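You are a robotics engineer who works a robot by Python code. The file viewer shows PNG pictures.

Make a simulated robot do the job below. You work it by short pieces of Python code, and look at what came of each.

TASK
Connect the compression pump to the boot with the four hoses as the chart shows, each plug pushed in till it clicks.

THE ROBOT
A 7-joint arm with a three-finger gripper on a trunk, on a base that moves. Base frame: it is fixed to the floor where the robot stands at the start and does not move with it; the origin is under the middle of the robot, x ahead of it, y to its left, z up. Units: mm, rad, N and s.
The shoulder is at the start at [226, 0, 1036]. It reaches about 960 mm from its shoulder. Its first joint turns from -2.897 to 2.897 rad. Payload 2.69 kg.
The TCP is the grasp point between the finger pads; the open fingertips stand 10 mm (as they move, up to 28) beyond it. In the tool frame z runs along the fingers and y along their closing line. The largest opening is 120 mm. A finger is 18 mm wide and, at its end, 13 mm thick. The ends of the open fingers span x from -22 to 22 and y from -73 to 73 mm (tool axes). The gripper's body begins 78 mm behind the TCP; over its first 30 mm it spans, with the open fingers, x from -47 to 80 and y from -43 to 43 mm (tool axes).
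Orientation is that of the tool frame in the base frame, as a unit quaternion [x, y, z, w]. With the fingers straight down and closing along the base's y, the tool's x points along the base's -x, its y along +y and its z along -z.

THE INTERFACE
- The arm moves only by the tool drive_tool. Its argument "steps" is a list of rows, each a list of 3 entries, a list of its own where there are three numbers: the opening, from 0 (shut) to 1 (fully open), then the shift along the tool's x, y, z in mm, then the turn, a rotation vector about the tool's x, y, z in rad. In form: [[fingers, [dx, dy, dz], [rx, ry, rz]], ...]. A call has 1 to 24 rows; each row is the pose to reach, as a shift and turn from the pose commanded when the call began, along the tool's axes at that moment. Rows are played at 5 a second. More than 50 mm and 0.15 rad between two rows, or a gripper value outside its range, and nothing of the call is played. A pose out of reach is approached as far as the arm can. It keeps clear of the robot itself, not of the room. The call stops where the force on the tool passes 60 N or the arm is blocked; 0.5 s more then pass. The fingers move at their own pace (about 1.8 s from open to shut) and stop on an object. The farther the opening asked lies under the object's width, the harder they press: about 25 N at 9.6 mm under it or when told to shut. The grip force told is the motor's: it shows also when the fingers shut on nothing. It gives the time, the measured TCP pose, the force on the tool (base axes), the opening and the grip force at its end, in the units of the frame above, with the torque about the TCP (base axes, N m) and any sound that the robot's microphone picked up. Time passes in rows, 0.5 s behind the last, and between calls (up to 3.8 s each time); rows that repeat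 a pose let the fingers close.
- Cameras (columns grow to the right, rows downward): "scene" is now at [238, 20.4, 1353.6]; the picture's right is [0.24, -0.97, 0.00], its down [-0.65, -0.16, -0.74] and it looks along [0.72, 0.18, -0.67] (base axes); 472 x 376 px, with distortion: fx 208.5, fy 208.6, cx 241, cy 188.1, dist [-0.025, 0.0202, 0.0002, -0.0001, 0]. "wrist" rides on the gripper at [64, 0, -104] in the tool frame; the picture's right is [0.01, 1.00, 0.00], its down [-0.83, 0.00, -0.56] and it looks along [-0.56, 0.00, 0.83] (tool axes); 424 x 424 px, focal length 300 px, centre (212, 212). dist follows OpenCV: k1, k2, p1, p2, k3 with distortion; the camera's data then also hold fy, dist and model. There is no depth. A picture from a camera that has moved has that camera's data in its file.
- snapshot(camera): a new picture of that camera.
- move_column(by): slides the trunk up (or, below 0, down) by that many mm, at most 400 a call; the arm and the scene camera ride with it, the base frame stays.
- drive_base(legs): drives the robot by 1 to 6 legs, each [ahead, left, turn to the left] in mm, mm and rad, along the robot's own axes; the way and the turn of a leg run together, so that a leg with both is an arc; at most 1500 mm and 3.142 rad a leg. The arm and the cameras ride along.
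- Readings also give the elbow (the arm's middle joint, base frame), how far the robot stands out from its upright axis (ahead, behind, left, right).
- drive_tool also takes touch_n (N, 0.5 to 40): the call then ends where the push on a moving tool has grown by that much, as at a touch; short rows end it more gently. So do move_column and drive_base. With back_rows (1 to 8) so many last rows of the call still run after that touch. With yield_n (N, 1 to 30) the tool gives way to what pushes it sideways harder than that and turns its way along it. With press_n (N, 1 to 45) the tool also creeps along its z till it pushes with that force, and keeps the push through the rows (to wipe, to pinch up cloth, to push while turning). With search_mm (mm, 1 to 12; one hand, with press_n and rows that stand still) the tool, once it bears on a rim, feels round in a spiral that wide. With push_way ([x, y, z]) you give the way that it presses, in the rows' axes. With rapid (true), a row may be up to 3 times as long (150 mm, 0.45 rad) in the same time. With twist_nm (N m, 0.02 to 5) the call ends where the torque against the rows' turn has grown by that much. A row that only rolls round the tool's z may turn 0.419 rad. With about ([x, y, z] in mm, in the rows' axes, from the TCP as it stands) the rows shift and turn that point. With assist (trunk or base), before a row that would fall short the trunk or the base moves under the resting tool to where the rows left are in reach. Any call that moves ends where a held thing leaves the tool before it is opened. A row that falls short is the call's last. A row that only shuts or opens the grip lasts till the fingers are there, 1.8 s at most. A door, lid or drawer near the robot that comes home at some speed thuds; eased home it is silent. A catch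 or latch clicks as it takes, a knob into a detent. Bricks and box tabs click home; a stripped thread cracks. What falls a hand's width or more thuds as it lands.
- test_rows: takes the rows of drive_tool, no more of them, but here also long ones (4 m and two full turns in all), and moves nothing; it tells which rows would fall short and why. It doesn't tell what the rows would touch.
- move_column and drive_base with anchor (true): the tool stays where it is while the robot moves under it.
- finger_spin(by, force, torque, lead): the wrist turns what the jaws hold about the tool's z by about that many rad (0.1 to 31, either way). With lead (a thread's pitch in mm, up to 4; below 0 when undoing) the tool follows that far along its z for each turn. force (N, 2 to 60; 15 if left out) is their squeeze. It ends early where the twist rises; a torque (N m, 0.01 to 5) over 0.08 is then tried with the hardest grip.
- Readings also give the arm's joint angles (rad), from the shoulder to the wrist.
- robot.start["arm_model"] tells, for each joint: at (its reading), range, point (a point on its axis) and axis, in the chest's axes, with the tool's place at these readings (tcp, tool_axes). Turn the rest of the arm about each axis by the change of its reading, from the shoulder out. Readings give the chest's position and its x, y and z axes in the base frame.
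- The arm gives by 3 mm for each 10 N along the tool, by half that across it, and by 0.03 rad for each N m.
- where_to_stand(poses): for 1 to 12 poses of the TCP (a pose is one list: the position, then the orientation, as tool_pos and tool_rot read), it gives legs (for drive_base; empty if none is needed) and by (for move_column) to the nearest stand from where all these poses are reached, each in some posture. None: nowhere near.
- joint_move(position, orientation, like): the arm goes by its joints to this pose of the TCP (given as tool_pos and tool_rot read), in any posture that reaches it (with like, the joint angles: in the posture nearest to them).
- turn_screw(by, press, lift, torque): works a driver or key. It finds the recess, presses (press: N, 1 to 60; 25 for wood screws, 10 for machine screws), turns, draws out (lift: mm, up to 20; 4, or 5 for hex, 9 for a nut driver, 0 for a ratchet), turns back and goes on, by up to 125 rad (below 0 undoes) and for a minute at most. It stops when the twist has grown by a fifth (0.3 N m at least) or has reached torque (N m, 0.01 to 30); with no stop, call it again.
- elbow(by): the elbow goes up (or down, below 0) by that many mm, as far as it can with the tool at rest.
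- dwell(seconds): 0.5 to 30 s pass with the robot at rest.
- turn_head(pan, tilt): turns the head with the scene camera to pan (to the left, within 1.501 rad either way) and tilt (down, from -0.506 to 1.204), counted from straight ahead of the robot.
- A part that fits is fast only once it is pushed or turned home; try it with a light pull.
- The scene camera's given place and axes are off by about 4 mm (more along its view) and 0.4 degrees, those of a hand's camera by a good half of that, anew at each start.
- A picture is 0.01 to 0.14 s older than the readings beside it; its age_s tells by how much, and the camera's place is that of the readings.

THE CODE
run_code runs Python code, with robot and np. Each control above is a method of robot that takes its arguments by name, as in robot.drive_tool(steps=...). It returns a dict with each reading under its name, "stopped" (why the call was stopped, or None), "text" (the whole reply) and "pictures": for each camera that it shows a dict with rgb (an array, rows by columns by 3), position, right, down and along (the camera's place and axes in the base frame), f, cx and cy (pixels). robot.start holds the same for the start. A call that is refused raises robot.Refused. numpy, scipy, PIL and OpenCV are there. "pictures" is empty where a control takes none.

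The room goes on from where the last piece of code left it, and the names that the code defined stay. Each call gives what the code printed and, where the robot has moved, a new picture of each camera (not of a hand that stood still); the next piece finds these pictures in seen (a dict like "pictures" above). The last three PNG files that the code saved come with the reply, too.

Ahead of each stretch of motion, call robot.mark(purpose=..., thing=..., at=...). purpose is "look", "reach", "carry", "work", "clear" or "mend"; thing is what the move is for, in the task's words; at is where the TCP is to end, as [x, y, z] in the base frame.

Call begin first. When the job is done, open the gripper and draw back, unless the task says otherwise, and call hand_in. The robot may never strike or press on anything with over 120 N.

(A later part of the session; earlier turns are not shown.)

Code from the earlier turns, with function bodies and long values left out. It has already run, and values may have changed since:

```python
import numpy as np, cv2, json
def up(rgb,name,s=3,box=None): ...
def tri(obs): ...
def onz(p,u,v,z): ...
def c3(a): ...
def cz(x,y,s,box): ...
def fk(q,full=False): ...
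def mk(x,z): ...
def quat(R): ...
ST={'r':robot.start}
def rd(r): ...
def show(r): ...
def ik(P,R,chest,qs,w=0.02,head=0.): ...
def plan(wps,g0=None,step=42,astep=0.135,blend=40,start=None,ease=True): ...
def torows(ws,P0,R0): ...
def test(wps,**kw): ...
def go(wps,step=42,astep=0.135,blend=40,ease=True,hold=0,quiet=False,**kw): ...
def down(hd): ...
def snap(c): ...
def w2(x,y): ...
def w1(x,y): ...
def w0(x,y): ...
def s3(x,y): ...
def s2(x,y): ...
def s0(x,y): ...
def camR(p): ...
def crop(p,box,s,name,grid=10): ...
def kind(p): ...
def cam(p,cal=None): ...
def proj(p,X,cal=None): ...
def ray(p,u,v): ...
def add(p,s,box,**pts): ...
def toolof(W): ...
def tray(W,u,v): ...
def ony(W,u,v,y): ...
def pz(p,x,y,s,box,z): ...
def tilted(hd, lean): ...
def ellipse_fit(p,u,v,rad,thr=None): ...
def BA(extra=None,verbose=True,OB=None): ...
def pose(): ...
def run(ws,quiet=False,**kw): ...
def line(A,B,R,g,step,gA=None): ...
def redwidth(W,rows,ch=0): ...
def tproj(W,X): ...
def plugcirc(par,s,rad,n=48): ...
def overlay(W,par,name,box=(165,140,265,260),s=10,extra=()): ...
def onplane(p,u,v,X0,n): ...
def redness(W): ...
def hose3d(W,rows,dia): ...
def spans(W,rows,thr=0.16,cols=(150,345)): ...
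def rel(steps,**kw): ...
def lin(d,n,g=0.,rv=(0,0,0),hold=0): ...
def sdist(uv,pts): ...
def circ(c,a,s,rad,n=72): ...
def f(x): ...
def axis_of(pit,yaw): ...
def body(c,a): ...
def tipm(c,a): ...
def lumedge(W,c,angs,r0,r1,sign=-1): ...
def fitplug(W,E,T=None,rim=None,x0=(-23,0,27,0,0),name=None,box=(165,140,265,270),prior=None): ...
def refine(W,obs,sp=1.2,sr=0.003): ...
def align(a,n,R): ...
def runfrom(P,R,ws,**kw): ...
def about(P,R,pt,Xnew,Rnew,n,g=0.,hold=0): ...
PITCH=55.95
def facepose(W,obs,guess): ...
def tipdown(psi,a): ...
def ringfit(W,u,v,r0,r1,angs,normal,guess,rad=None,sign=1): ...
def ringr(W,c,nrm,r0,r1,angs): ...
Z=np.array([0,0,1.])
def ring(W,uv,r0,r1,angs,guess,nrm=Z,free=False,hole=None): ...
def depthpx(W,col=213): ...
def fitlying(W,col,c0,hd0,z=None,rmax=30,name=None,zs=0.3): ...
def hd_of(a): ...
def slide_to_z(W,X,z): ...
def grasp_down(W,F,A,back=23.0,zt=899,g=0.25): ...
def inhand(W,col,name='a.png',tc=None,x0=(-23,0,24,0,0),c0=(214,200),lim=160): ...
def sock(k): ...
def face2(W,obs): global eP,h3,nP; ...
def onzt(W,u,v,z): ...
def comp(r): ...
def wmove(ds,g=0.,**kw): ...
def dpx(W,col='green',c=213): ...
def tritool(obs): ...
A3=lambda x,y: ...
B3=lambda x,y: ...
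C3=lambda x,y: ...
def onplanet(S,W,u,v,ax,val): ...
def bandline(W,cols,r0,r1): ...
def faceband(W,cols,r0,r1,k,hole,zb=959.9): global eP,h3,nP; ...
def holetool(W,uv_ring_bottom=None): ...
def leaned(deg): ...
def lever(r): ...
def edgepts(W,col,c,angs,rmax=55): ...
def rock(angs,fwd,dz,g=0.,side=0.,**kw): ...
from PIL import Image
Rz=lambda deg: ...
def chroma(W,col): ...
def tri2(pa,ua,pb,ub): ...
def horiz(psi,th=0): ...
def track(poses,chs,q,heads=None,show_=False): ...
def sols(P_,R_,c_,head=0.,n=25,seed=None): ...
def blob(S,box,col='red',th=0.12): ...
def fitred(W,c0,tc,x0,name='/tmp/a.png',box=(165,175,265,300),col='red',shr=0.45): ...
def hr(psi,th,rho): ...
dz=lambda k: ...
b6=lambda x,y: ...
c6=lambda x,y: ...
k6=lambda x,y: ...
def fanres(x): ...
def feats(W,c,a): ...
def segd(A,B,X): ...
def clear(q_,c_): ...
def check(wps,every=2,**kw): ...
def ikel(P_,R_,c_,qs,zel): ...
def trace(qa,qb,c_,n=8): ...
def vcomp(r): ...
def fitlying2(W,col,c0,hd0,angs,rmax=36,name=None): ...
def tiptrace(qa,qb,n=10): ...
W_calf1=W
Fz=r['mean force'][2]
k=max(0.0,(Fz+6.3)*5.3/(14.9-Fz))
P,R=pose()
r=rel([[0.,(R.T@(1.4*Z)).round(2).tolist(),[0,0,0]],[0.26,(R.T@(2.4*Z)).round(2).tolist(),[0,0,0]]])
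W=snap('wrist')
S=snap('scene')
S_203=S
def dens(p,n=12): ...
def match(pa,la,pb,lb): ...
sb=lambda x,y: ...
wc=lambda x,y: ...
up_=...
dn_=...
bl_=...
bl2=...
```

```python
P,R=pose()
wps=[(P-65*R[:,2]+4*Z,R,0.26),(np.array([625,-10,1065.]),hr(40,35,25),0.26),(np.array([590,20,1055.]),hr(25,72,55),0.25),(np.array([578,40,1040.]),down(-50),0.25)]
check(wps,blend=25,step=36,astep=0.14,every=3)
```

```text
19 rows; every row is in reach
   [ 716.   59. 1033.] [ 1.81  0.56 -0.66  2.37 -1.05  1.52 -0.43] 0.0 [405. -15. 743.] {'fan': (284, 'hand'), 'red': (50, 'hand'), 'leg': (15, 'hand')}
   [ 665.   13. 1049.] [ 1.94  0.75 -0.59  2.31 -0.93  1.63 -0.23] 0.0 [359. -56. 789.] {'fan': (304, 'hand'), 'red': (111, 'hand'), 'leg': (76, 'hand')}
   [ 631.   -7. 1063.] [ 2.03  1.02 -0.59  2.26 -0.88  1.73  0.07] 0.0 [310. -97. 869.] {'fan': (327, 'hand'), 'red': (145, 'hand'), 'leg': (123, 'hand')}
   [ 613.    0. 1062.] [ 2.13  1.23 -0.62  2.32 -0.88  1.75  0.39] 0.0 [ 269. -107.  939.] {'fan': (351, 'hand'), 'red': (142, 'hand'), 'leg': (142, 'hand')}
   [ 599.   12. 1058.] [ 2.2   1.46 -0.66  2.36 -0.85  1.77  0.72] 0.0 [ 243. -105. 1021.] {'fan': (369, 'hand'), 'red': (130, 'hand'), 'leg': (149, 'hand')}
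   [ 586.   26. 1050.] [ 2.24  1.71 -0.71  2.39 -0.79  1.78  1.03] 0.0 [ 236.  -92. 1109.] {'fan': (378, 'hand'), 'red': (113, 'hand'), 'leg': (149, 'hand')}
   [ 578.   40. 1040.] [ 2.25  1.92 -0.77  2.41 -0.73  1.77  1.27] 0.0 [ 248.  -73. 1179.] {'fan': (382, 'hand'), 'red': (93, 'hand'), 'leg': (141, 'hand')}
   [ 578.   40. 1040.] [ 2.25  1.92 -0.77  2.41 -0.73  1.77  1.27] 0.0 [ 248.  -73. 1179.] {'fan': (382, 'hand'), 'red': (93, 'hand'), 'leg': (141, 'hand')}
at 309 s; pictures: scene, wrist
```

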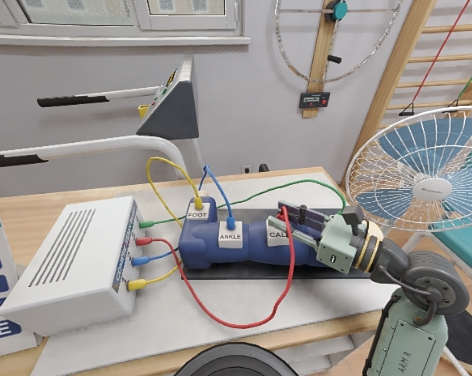

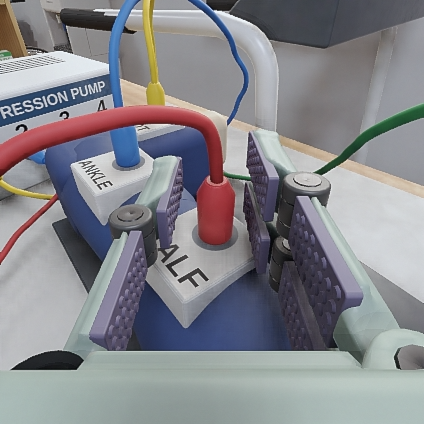

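```python
robot.mark(purpose='clear',thing='red plug in CALF',at=[578,40,1040])
r=go(wps,blend=25,step=36,astep=0.14)
assert not r['stopped']
robot.mark(purpose='reach',thing='red plug in pump socket 3, to check it with a light pull',at=[788,392,918])
r=rd(robot.drive_base(legs=[[-10,243,0]]));show(r);print(r['robot x, y, heading'],r['chest position'])
S=snap('scene');Image.fromarray(S['rgb']).resize((944,752),Image.LANCZOS).save('/tmp/s.png')
yw=np.radians(6.5);eP=np.array([np.cos(yw),np.sin(yw),0]);nP=np.array([-eP[1],eP[0],0]);h3=np.array([784.5,418.5,918.3])
Rh=down(hd_of(nP));H=sock(3)-Rh@np.array([-32,0,45.]);print(H)
wps=[(np.array([690,352,1005.]),down(-75),0.25),(H+[-10,-3,8],Rh,0.24),(H,Rh,0.24)]
check(wps,blend=25,step=34,every=3)
```

```text
{'stopped': None, 'time': 312.9, 'tool_pos': [579.3, 39.9, 1042.5], 'tool_rot': [0.907, -0.422, -0.002, 0.004], 'contact_force': [1.3, -0.5, 0.8], 'torque': [-0.03, 0.0, -0.01], 'finger_gap': 29.8, 'grasp_force': 0.0, 'joint angles': [2.066, 1.765, -0.738, 2.41, -0.78, 1.927, 1.442], 'elbow': [287.6, -117.8, 1132.0]}
{"joints allow a turn about the tool's z of": [0.0, -4.538]}
{'stopped': None, 'time': 316.1, 'tool_pos': [569.0, 279.1, 1041.0], 'tool_rot': [0.906, -0.423, 0.0, 0.002], 'contact_force': [0.3, 0.3, -0.2], 'torque': [0.02, -0.02, 0.03], 'finger_gap': 29.8, 'grasp_force': 0.0, 'joint angles': [2.018, 1.728, -0.716, 2.403, -0.78, 1.97, 1.485], 'elbow': [291.1, 114.0, 1114.1]}
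[200.9, 444.1, -0.009] [327.9, 440.9, 1032.8]
[788.12250284 386.70570062 963.3       ]
9 rows; every row is in reach
   [ 584.  288. 1037.] [ 2.    1.76 -0.75  2.41 -0.79  1.92  1.56] 0.0 [ 303.  115. 1127.] {'fan': (559, 'hand'), 'red': (195, 'hand'), 'leg': (180, 'hand')}
   [ 664.  336. 1013.] [ 1.81  1.98 -0.96  2.37 -0.85  1.65  1.94] 0.0 [ 378.  121. 1195.] {'fan': (558, 'hand'), 'red': (212, 'hand'), 'leg': (151, 'hand')}
   [749. 373. 983.] [ 1.54  2.12 -1.22  2.24 -0.93  1.47  2.18] 0.0 [ 471.  142. 1232.] {'fan': (530, 'up'), 'red': (198, 'fore'), 'leg': (148, 'hand')}
   [788. 387. 963.] [ 1.39  2.14 -1.35  2.16 -0.98  1.42  2.25] 0.0 [ 514.  153. 1234.] {'fan': (507, 'up'), 'red': (183, 'fore'), 'leg': (155, 'hand')}
at 316 s; pictures: scene, wrist, s.png
```

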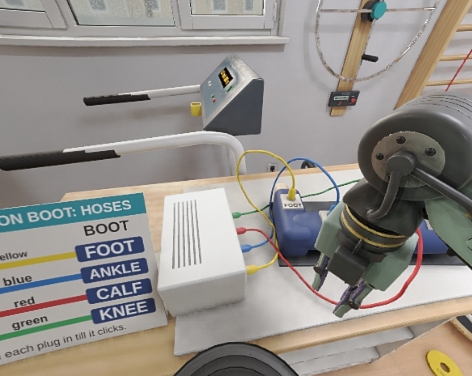

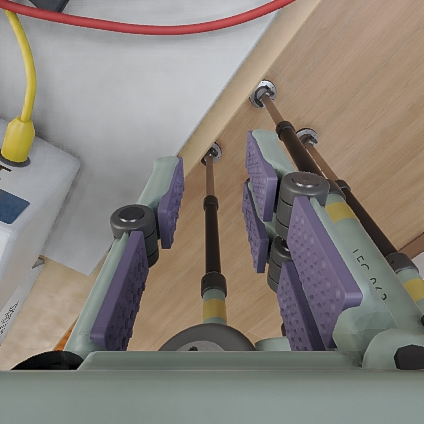

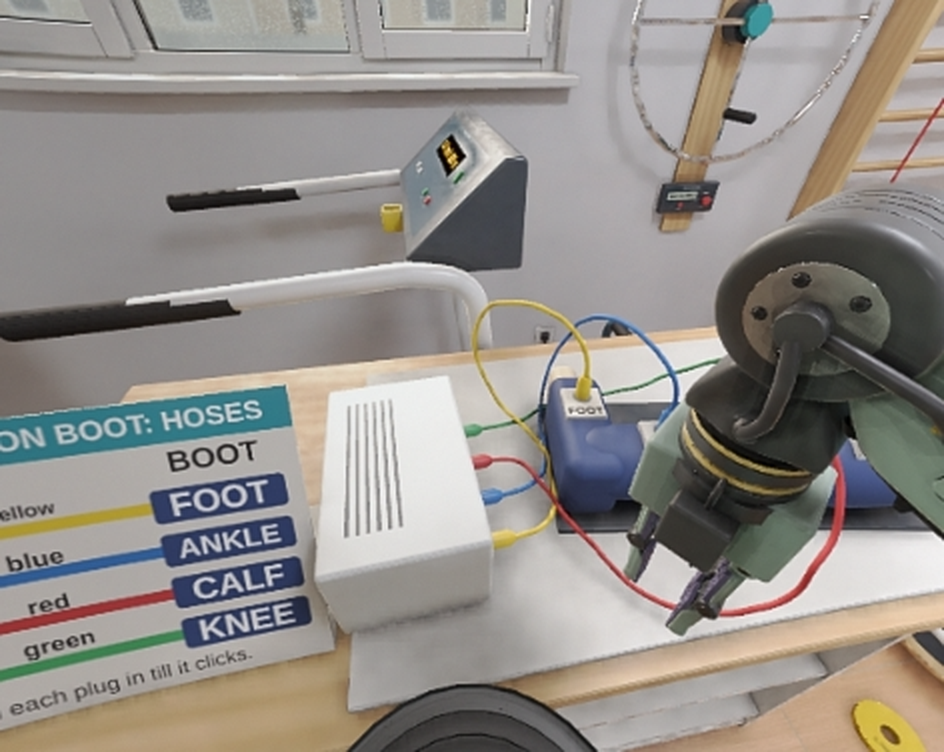

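```python
r=go(wps,blend=25,step=34,hold=2)
W=snap('wrist');crop(W,(60,110,380,290),3.2,'/tmp/a.png')
print([proj(W,sock(k)).round(1) for k in (1,2,3,4)])
```

```text
{'stopped': None, 'time': 318.6, 'tool_pos': [788.3, 387.4, 961.1], 'tool_rot': [0.746, -0.665, -0.001, 0.001], 'contact_force': [0.5, -0.3, 0.2], 'torque': [-0.01, 0.0, 0.03], 'finger_gap': 29.0, 'grasp_force': 0.2, 'joint angles': [1.306, 1.913, -1.26, 2.162, -1.114, 1.623, 2.367], 'elbow': [542.8, 124.5, 1162.7]}
{'mean force': [0.16, 0.26, -0.56], "joints allow a turn about the tool's z of": [0.524, -5.411]}
[array([402.2, 212.2]), array([308.2, 211.9]), array([213.7, 211.7]), array([119. , 211.5])]
at 319 s; pictures: scene, wrist, a.png
```

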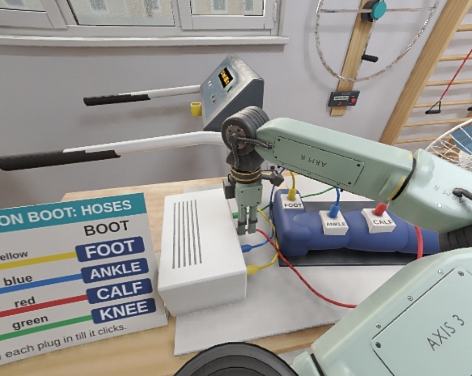

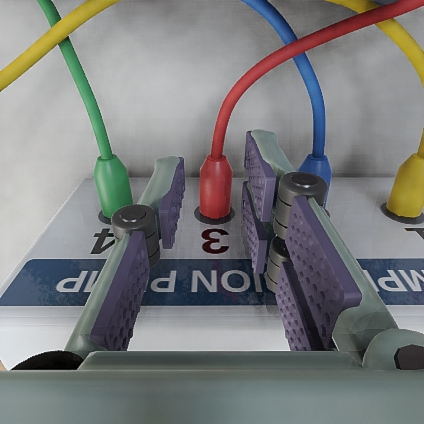

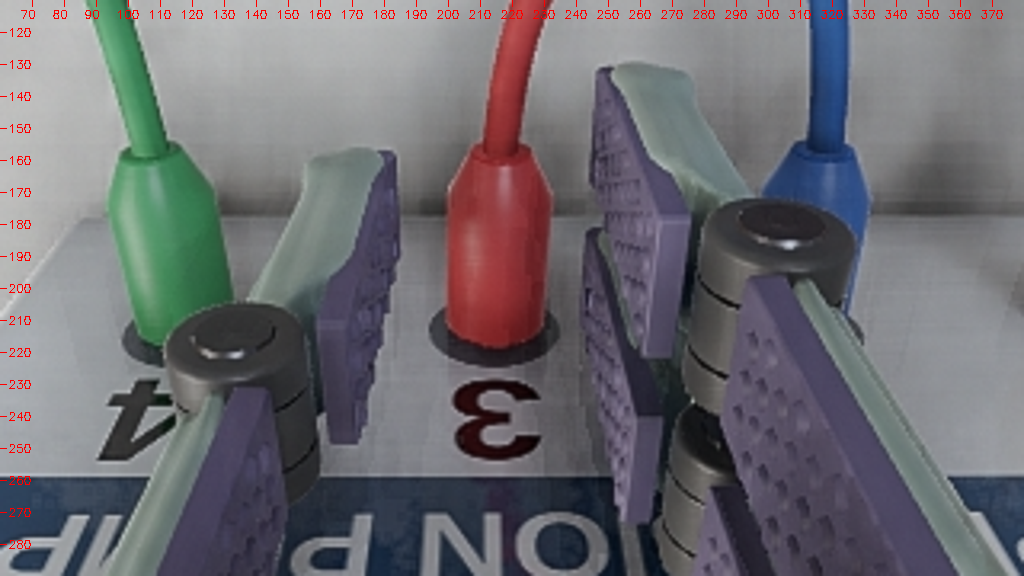

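```python
P,R=toolof(W)
faceband(W,list(range(168,244,8))+list(range(36,104,8))+list(range(350,420,8)),253,265,3,(214.5,212.9),zb=957.5)
print('band in tool',(R.T@(sock(3)-P)).round(1))
Rh=down(hd_of(nP));Pg=sock(3)-Rh@np.array([-26.5,0,4.]);print(Pg,P)
assert np.linalg.norm((Pg-P)[:2])<9
ws=about(P,R,np.zeros(3),Pg+22*Z,Rh,2,g=0.24)+line(Pg+22*Z,Pg,Rh,0.24,8)
r=runfrom(P,R,ws+[ws[-1]],touch_n=5)
W=snap('wrist');crop(W,(150,160,280,320),6,'/tmp/a.png')
```

```text
yaw 6.86 resid 3.7 hole [783.9 419.7 917.7] pump centre [746.5 495.8]
band in tool [-32.3   0.6  44.9]
[787.0637469  393.36043922 921.70831704] [788.3335892  387.57114347 962.57341574]
{'stopped': None, 'time': 320.7, 'tool_pos': [787.0, 392.6, 922.1], 'tool_rot': [0.746, -0.665, -0.001, 0.001], 'contact_force': [0.1, -0.2, -0.6], 'torque': [-0.02, 0.01, -0.01], 'finger_gap': 29.0, 'grasp_force': 0.1, 'joint angles': [1.295, 1.88, -1.347, 2.218, -1.19, 1.557, 2.398], 'elbow': [551.2, 120.4, 1151.0]}
{"joints allow a turn about the tool's z of": [0.524, -5.411]}
at 321 s; pictures: scene, wrist, a.png
```

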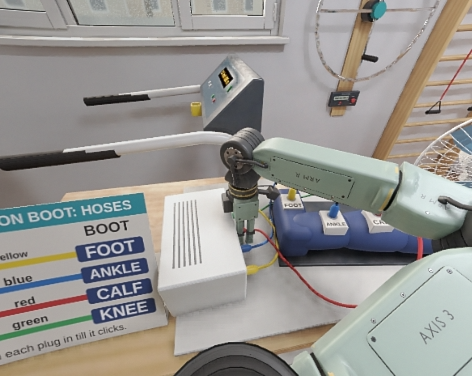

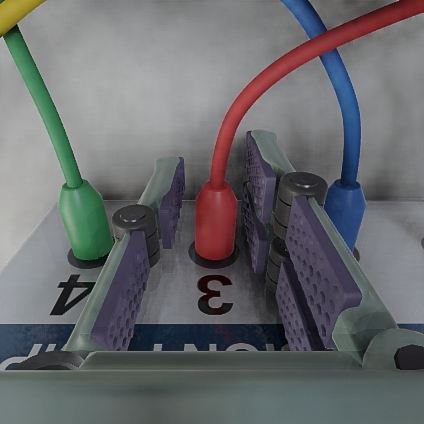

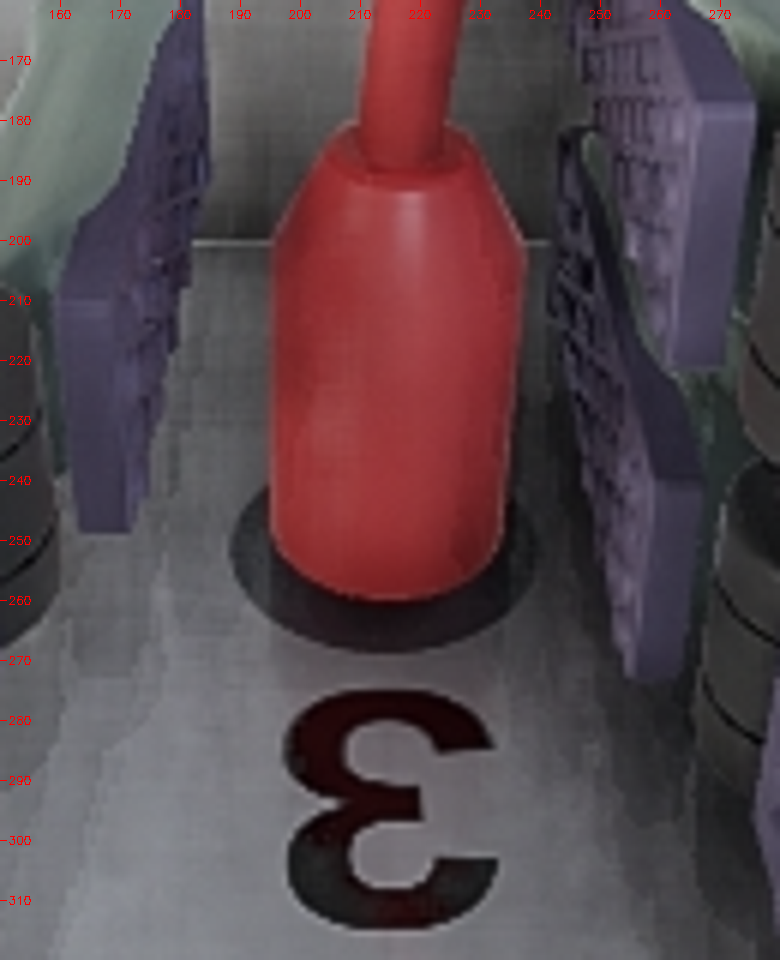

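```python
W=snap('wrist');S=snap('scene')
crop(W,(0,0,424,424),2,'w.png',grid=40)
crop(W,(160,200,280,320),7,'w2.png',grid=10)
crop(S,(0,0,472,376),2,'s.png',grid=40)
P,R=pose();print(P,R.round(3));print(R.T@(sock(3)-P));show(ST['r']);print(ST['g'])
```

```text
[787.56713265 393.12989792 922.79900204] [[ 0.114 -0.993 -0.002]
 [-0.993 -0.114 -0.   ]
 [-0.     0.002 -1.   ]]
[-26.78571897   0.6051962    5.0938405 ]
{'stopped': None, 'time': 320.7, 'tool_pos': [787.0, 392.6, 922.1], 'tool_rot': [0.746, -0.665, -0.001, 0.001], 'contact_force': [0.1, -0.2, -0.6], 'torque': [-0.02, 0.01, -0.01], 'finger_gap': 29.0, 'grasp_force': 0.1, 'joint angles': [1.295, 1.88, -1.347, 2.218, -1.19, 1.557, 2.398], 'elbow': [551.2, 120.4, 1151.0]}
{"joints allow a turn about the tool's z of": [0.524, -5.411]}
0.24
at 321 s; pictures: w.png, w2.png, s.png
```

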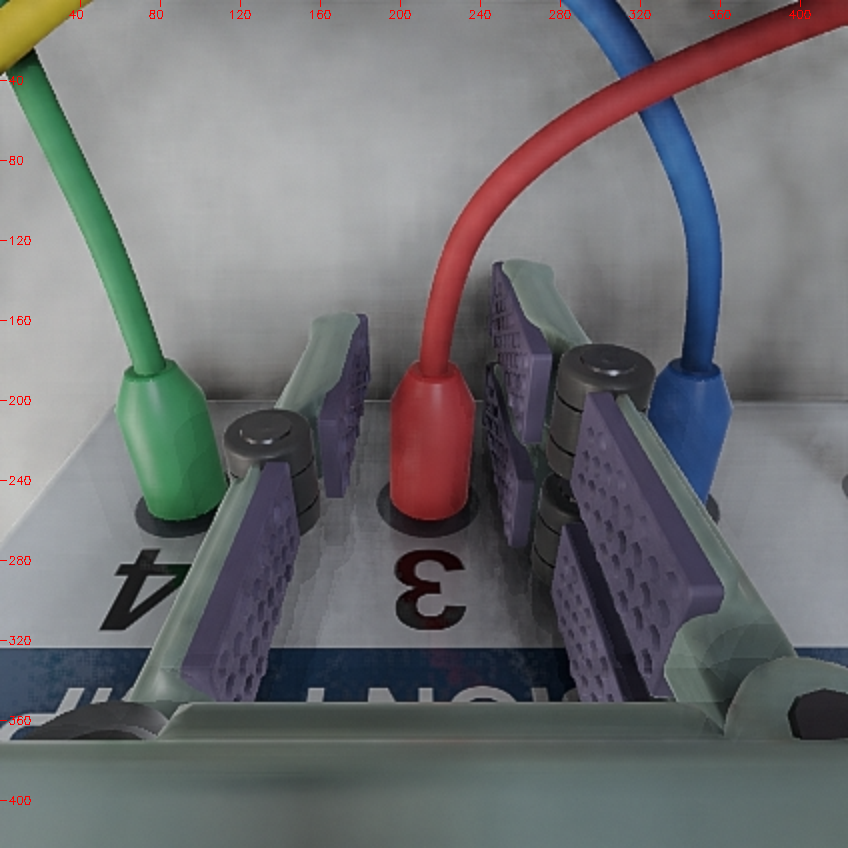

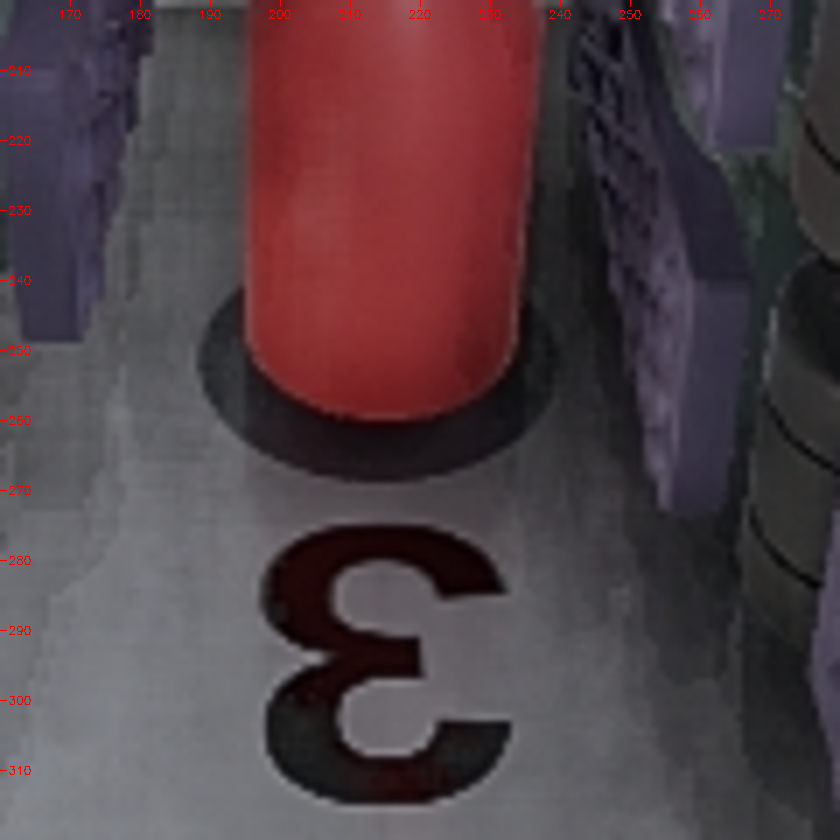

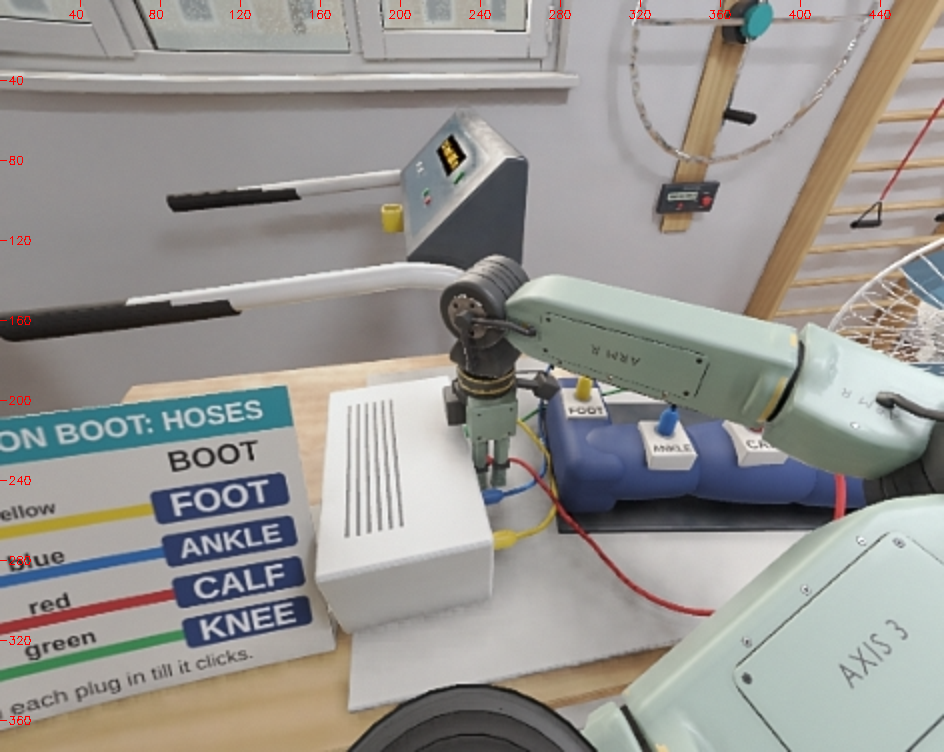

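```python
robot.mark(purpose="work",thing="red hose's plug in pump socket 3 (light pull check)",at=[787.3,390,922.5])
r=rel([[0.,[0,0.7,0],[0,0,0]]]*4)
print(comp(r))
W=snap('wrist');crop(W,(160,200,280,320),7,'w2.png',grid=10)
```

```text
{'stopped': None, 'time': 322.0, 'tool_pos': [786.7, 392.5, 922.4], 'tool_rot': [0.748, -0.663, 0.002, -0.001], 'contact_force': [-0.6, -0.3, -0.4], 'torque': [-0.05, -0.01, 0.04], 'finger_gap': 16.8, 'grasp_force': 24.5, 'joint angles': [1.299, 1.881, -1.344, 2.222, -1.194, 1.555, 2.395], 'elbow': [546.1, 123.4, 1150.0]}
{'mean force': [-0.47, -0.08, 0.27], "joints allow a turn about the tool's z of": [0.524, -5.411]}
axial -0.0 side -0.5 up 0.3 heard None
at 322 s; pictures: scene, wrist, w2.png
```

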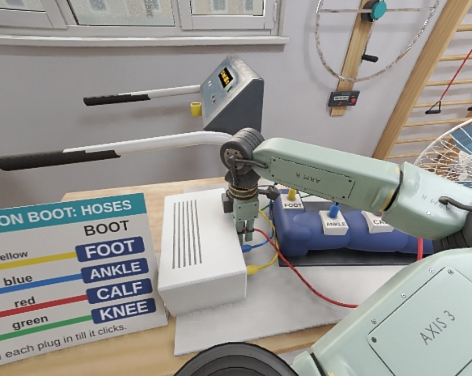

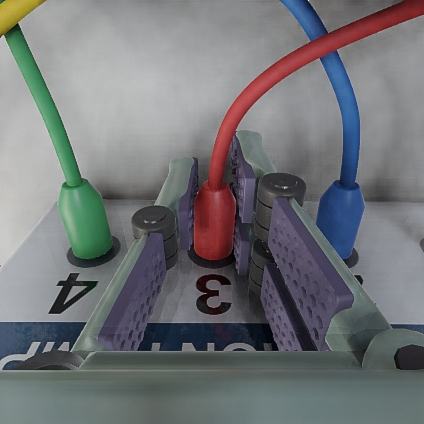

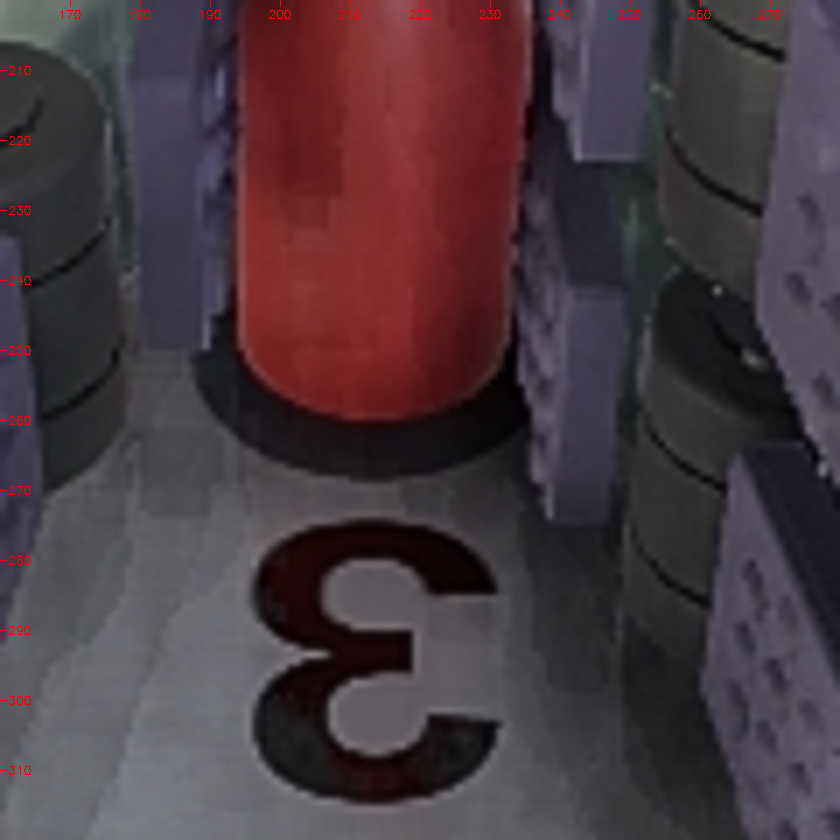

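```python
r=rel([[0.,[d,0,0],[0,0,0]] for d in (1.0,2.0,2.7,2.7,2.7)])
print(comp(r))
W=snap('wrist');crop(W,(160,200,280,320),7,'w2.png',grid=10)
```

```text
{'stopped': None, 'time': 323.1, 'tool_pos': [786.6, 392.3, 922.5], 'tool_rot': [0.748, -0.663, 0.001, -0.001], 'contact_force': [1.8, 8.2, 0.2], 'torque': [-0.09, 0.0, -0.08], 'finger_gap': 16.8, 'grasp_force': 25.0, 'joint angles': [1.302, 1.881, -1.344, 2.224, -1.192, 1.553, 2.393], 'elbow': [548.6, 121.7, 1149.9]}
{'mean force': [1.33, 8.23, 0.22], "joints allow a turn about the tool's z of": [0.524, -5.411]}
axial 8.0 side 2.3 up 0.2 heard None
at 323 s; pictures: scene, wrist, w2.png
```

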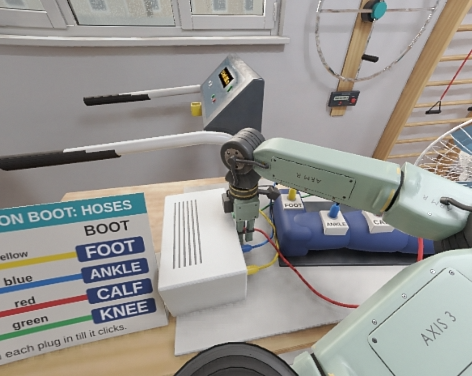

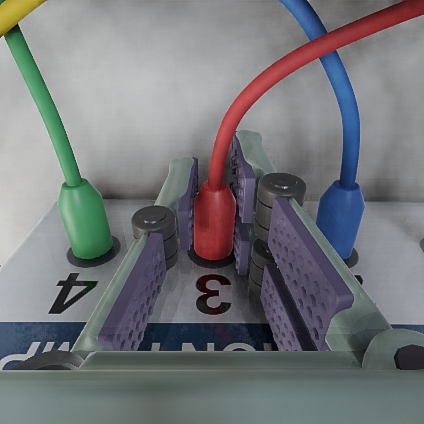

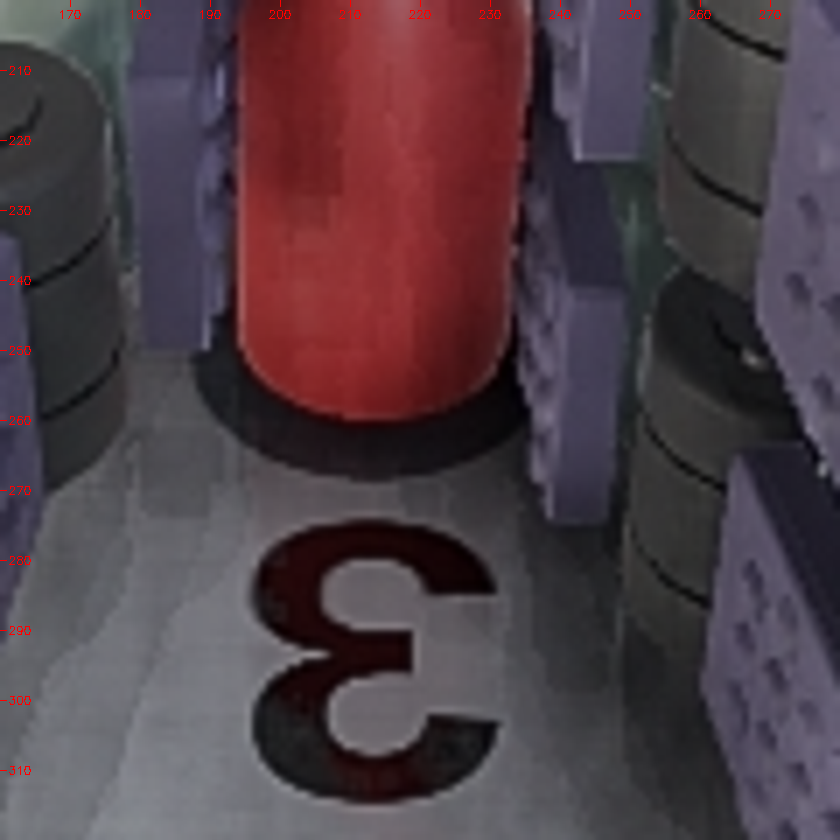

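```python
robot.mark(purpose="clear",thing="red hose's plug in pump socket 3",at=[787,392.6,962])
r=rel([[0.,[-2.6,0,0],[0,0,0]],[0.24,[-2.6,0,0],[0,0,0]],[0.24,[-2.6,0,0],[0,0,0]],[0.24,[-2.6,0,0],[0,0,0]]])
print(comp(r),PITCH)
W=snap('wrist');crop(W,(160,200,280,320),7,'w2.png',grid=10)
P,R=pose();print(P,R.T@(sock(3)-P))
print(proj(W,sock(4)),proj(W,sock(3)),proj(W,sock(2)))
crop(W,(40,170,160,290),7,'w3.png',grid=10)
```

```text
{'stopped': None, 'time': 324.2, 'tool_pos': [786.6, 392.3, 922.4], 'tool_rot': [0.748, -0.663, 0.002, -0.001], 'contact_force': [0.4, -0.1, 0.1], 'torque': [-0.02, -0.01, -0.02], 'finger_gap': 28.4, 'grasp_force': 0.0, 'joint angles': [1.299, 1.881, -1.344, 2.224, -1.192, 1.553, 2.395], 'elbow': [548.6, 121.7, 1149.9]}
{'mean force': [-0.14, 0.52, 0.28], "joints allow a turn about the tool's z of": [0.524, -5.411]}
axial 0.5 side -0.1 up 0.3 heard None 55.95
[786.59566178 391.67927306 922.65903559] [-28.12067444  -0.64153398   4.91158777]
[ 95.4589177  252.41370425] [212.43690727 252.9445978 ] [329.41184403 253.4754775 ]
at 324 s; pictures: scene, wrist, w2.png, w3.png
```

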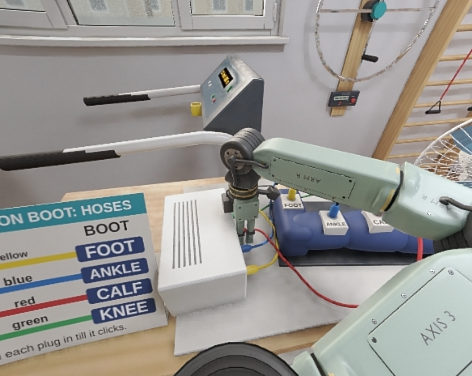

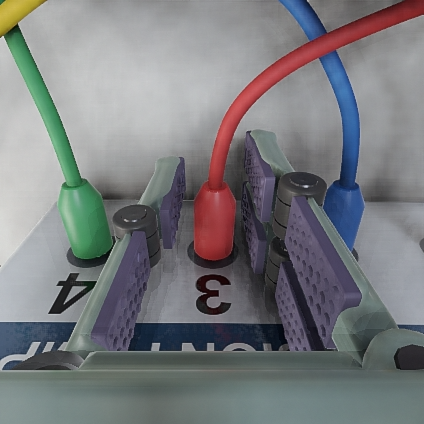

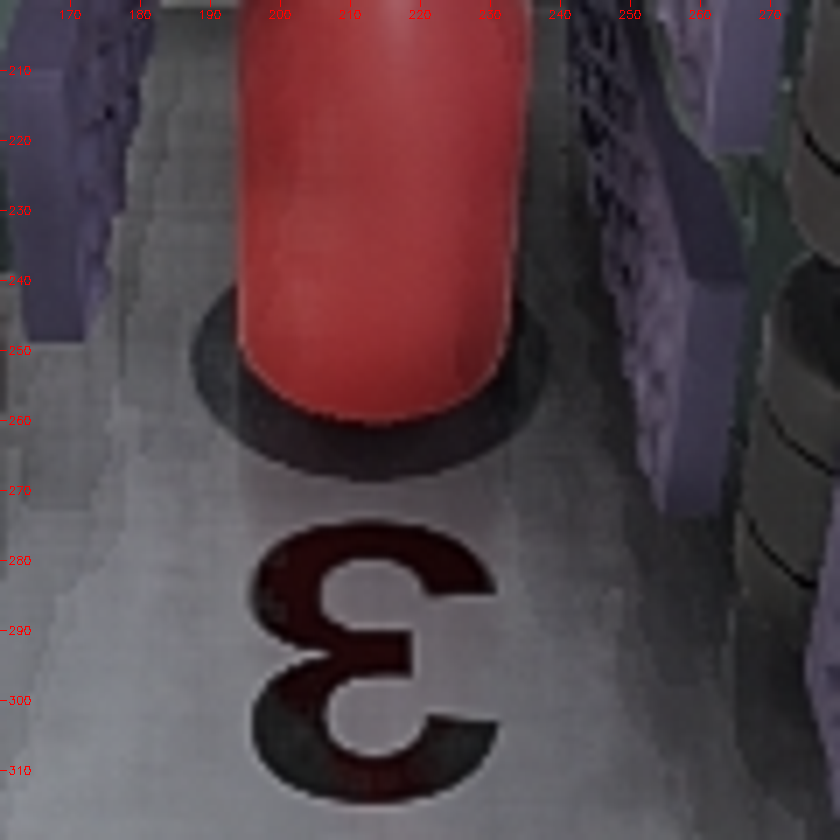

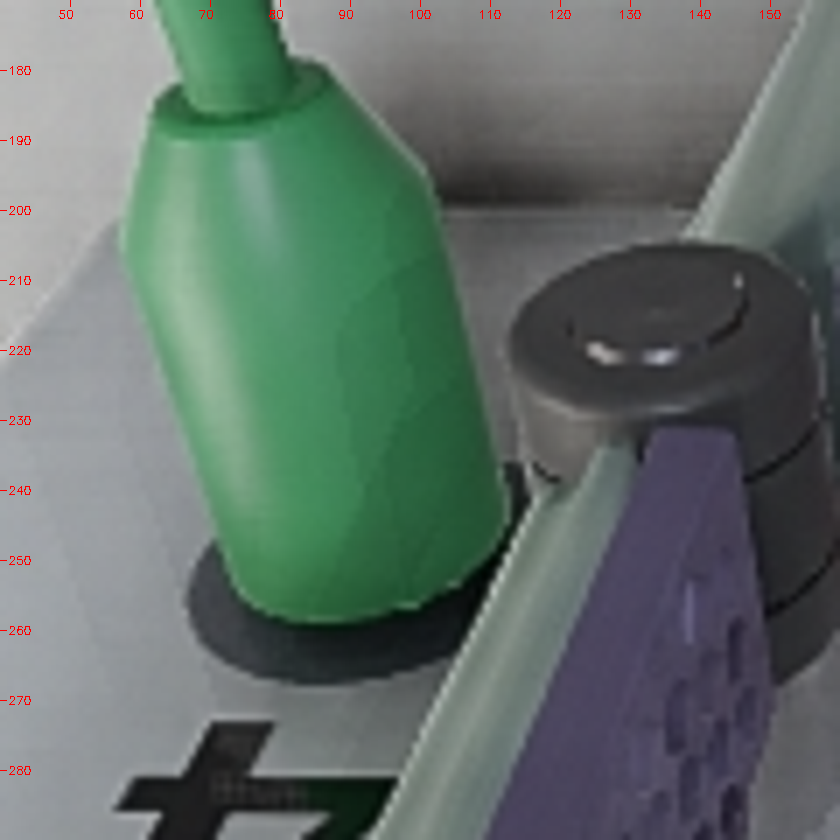

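```python
P,R=pose()
T=P+eP*56.2
robot.mark(purpose="reach",thing="green hose's plug in pump socket 4",at=T.round(1).tolist())
g=0.24
ds=[(0,0,10),(0,0,26),(3,0,38),(15,0,42),(32,0,42),(48,0,42),(55,0,38),(56.2,0,28),(56.2,0,17),(56.2,0,8),(56.2,0,2),(56.2,0,0),(56.2,0,0)]
steps=[[g,(R.T@(eP*a+Z*c)).round(2).tolist(),[0,0,0]] for a,b,c in ds]
t=robot.test_rows(steps=steps);print(t['text'][:300])
r=rel(steps);print(comp(r))
W=snap('wrist');crop(W,(160,200,280,320),7,'w2.png',grid=10)
P,R=pose();print(P,R.T@(sock(4)-P))
```

```text
every row is in reach
{'stopped': None, 'time': 327.1, 'tool_pos': [842.4, 400.3, 921.8], 'tool_rot': [0.748, -0.663, 0.002, -0.001], 'contact_force': [-0.6, 0.2, -0.4], 'torque': [-0.02, -0.04, -0.01], 'finger_gap': 28.4, 'grasp_force': 0.1, 'joint angles': [1.162, 1.878, -1.408, 2.049, -1.229, 1.566, 2.351], 'elbow': [593.3, 138.6, 1147.3]}
{"joints allow a turn about the tool's z of": [0.698, -5.411]}
axial 0.3 side -0.6 up -0.4 heard None
[843.06898838 399.61567363 921.54572061] [-26.9823545    0.42869078   3.7899501 ]
at 327 s; pictures: scene, wrist, w2.png
```

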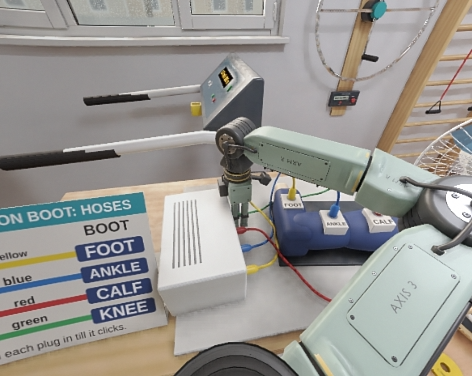

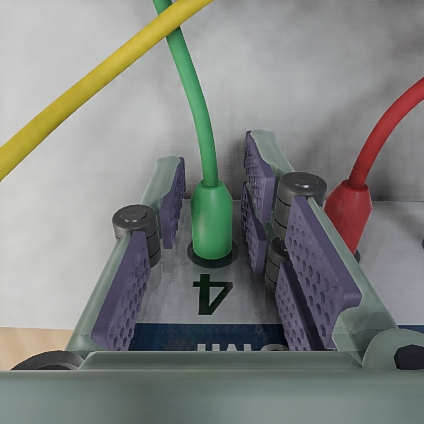

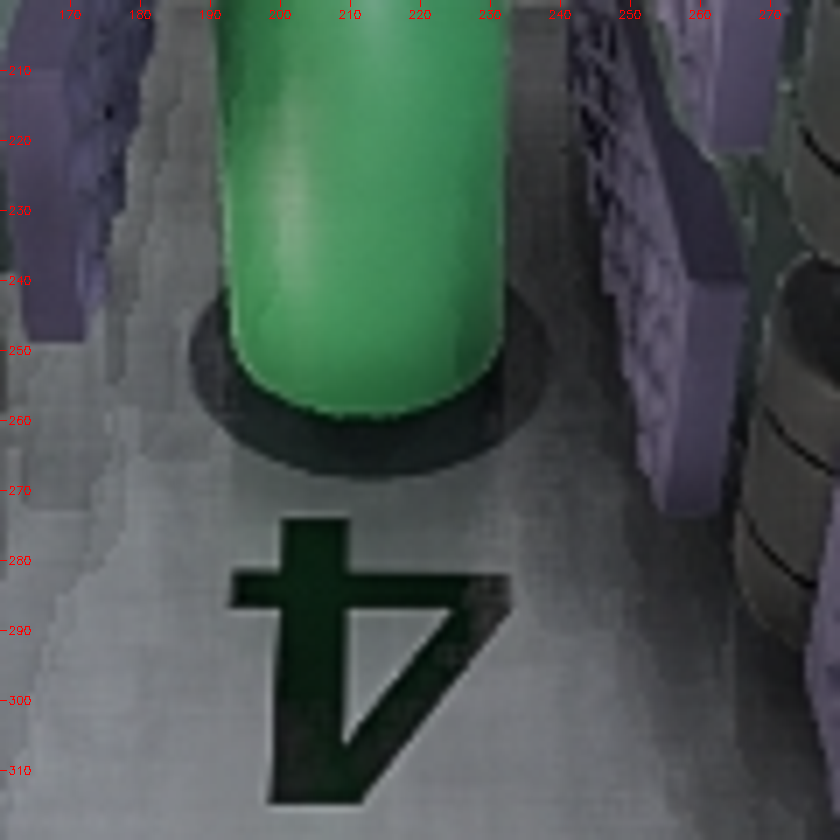

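```python
robot.mark(purpose="work",thing="green hose's plug in pump socket 4 (light pull check)",at=[843,398,921.7])
r=rel([[0.,[0,-0.3,0],[0,0,0]]]*4)
print(comp(r))
W=snap('wrist');crop(W,(160,200,280,320),7,'w1.png',grid=10)
a0=np.array(r['mean force'])@nP
d=float(np.clip((6.2-a0)/2.9,1.2,2.6));print(d)
r=rel([[0.,[x,0,0],[0,0,0]] for x in (d*.5,d,d,d,d)])
print(comp(r))
W=snap('wrist');crop(W,(160,200,280,320),7,'w2.png',grid=10)
```

```text
{'stopped': None, 'time': 328.7, 'tool_pos': [844.6, 400.1, 921.8], 'tool_rot': [0.749, -0.663, 0.001, -0.001], 'contact_force': [-0.6, 0.7, -0.6], 'torque': [0.03, -0.02, 0.09], 'finger_gap': 16.9, 'grasp_force': 25.4, 'joint angles': [1.161, 1.878, -1.41, 2.047, -1.229, 1.566, 2.346], 'elbow': [593.3, 138.6, 1147.3]}
{'mean force': [-1.05, 0.08, -0.01], "joints allow a turn about the tool's z of": [0.698, -5.411]}
axial 0.2 side -1.0 up -0.0 heard None
2.0673141375927457
{'stopped': None, 'time': 329.8, 'tool_pos': [844.5, 400.0, 921.9], 'tool_rot': [0.75, -0.661, 0.002, 0.0], 'contact_force': [-1.9, 6.1, 0.0], 'torque': [-0.11, -0.04, 0.04], 'finger_gap': 16.9, 'grasp_force': 24.7, 'joint angles': [1.162, 1.88, -1.41, 2.047, -1.229, 1.566, 2.344], 'elbow': [593.3, 138.6, 1147.3]}
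{'mean force': [-1.65, 5.76, 0.03], "joints allow a turn about the tool's z of": [0.698, -5.411]}
axial 5.9 side -1.0 up 0.0 heard None
at 330 s; pictures: scene, wrist, w1.png, w2.png
```

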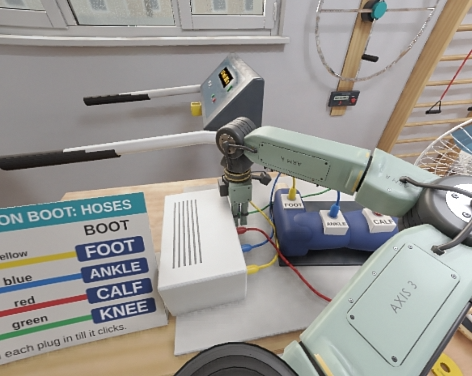

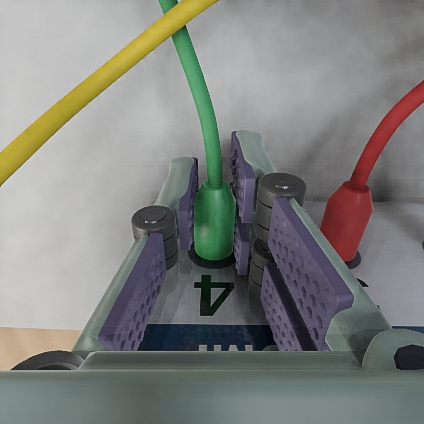

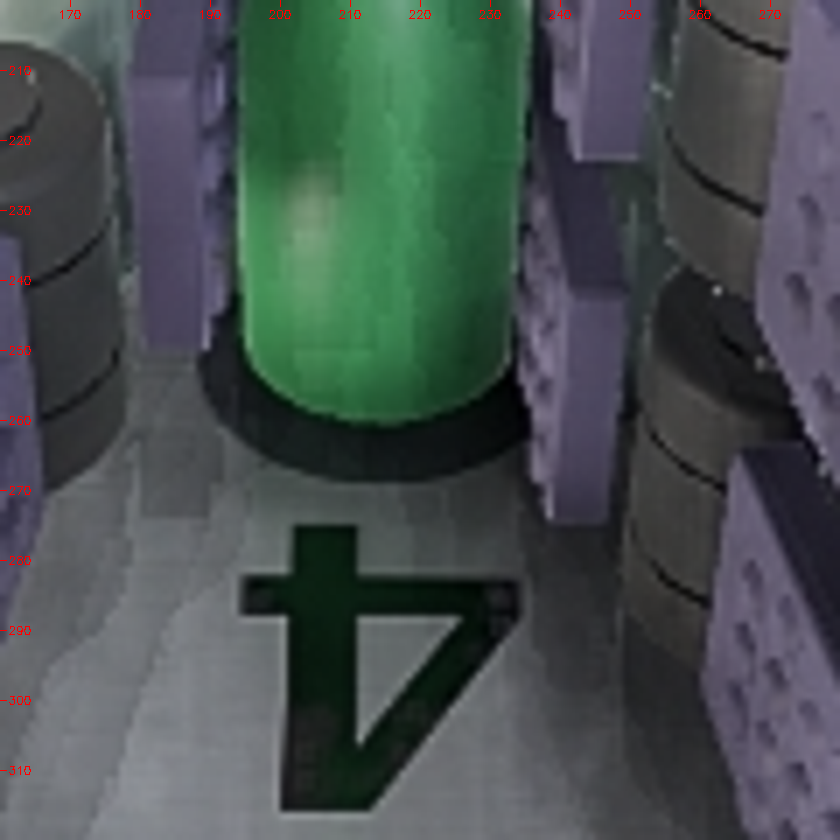

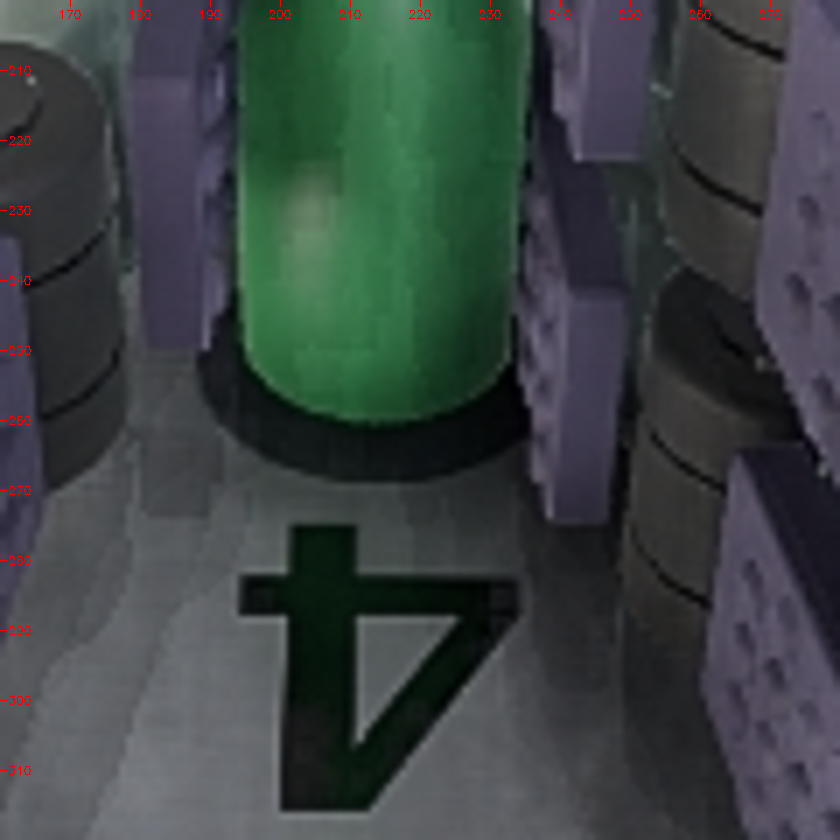

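```python
S=snap('scene');crop(S,(180,130,420,330),4,'s.png',grid=20)
```

```text
at 330 s; pictures: s.png
```

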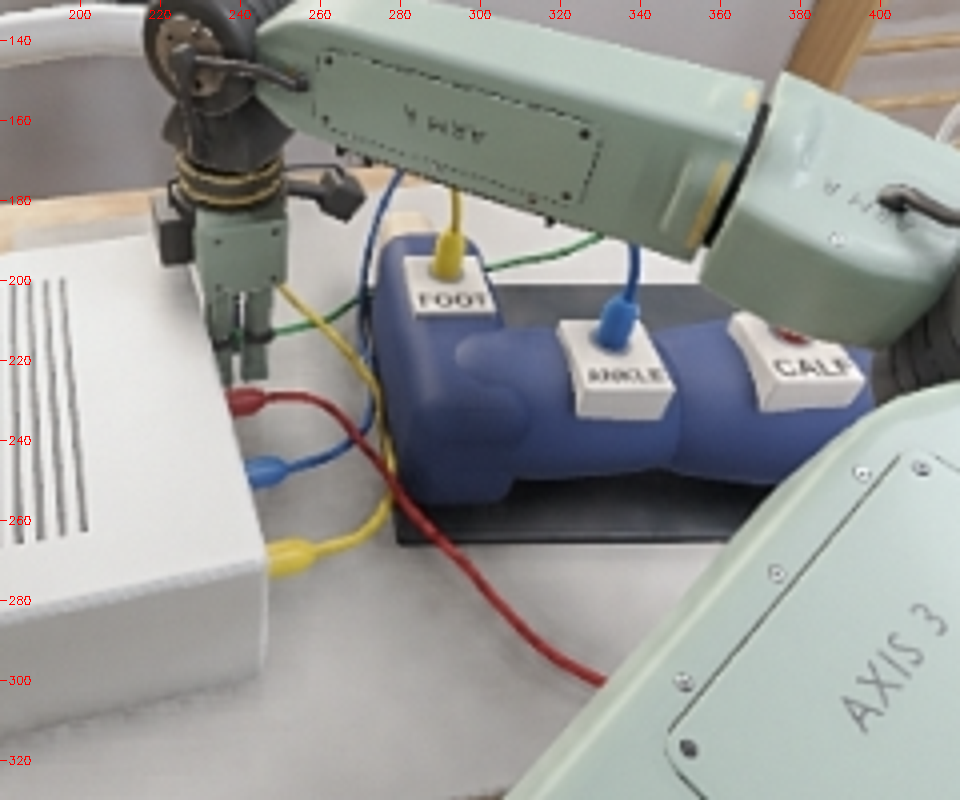

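```python
robot.mark(purpose="clear",thing="green hose's plug; hand away from pump, hoses and boot",at=[575,330,1050])
P,R=pose()
Pn=P.copy()
wps=[(Pn+Z*39,R,0.24),(Pn+Z*42-eP*56,R,0.24),(np.array([700,372,1000.]),R,0.45),(np.array([575,330,1050.]),R,1.0)]
check(wps,blend=12,step=36,every=2)
```

```text
11 rows; every row is in reach
   [844. 399. 941.] [ 1.17  1.9  -1.37  2.02 -1.19  1.6   2.33] 0.0 [ 589.  143. 1154.] {'fan': (433, 'up'), 'red': (89, 'up'), 'leg': (140, 'fore')}
   [794. 393. 964.] [ 1.3   1.92 -1.26  2.14 -1.12  1.63  2.36] 0.0 [ 550.  129. 1163.] {'fan': (451, 'up'), 'red': (118, 'up'), 'leg': (162, 'hand')}
   [735. 380. 986.] [ 1.45  1.91 -1.11  2.27 -1.02  1.68  2.37] 0.0 [ 497.  114. 1164.] {'fan': (480, 'up'), 'red': (152, 'fore'), 'leg': (157, 'hand')}
   [ 675.  364. 1010.] [ 1.61  1.87 -0.94  2.37 -0.9   1.76  2.36] 0.0 [ 440.  103. 1157.] {'fan': (517, 'up'), 'red': (187, 'fore'), 'leg': (166, 'hand')}
   [ 617.  344. 1033.] [ 1.77  1.8  -0.76  2.42 -0.78  1.87  2.33] 0.0 [ 383.  100. 1140.] {'fan': (558, 'up'), 'red': (224, 'fore'), 'leg': (189, 'hand')}
   [ 575.  330. 1050.] [ 1.87  1.75 -0.63  2.44 -0.68  1.96  2.29] 0.0 [ 344.  103. 1124.] {'fan': (589, 'up'), 'red': (239, 'hand'), 'leg': (213, 'hand')}
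   [ 575.  330. 1050.] [ 1.87  1.75 -0.63  2.44 -0.68  1.96  2.29] 0.0 [ 344.  103. 1124.] {'fan': (589, 'up'), 'red': (239, 'hand'), 'leg': (213, 'hand')}
at 330 s; pictures: scene, wrist
```

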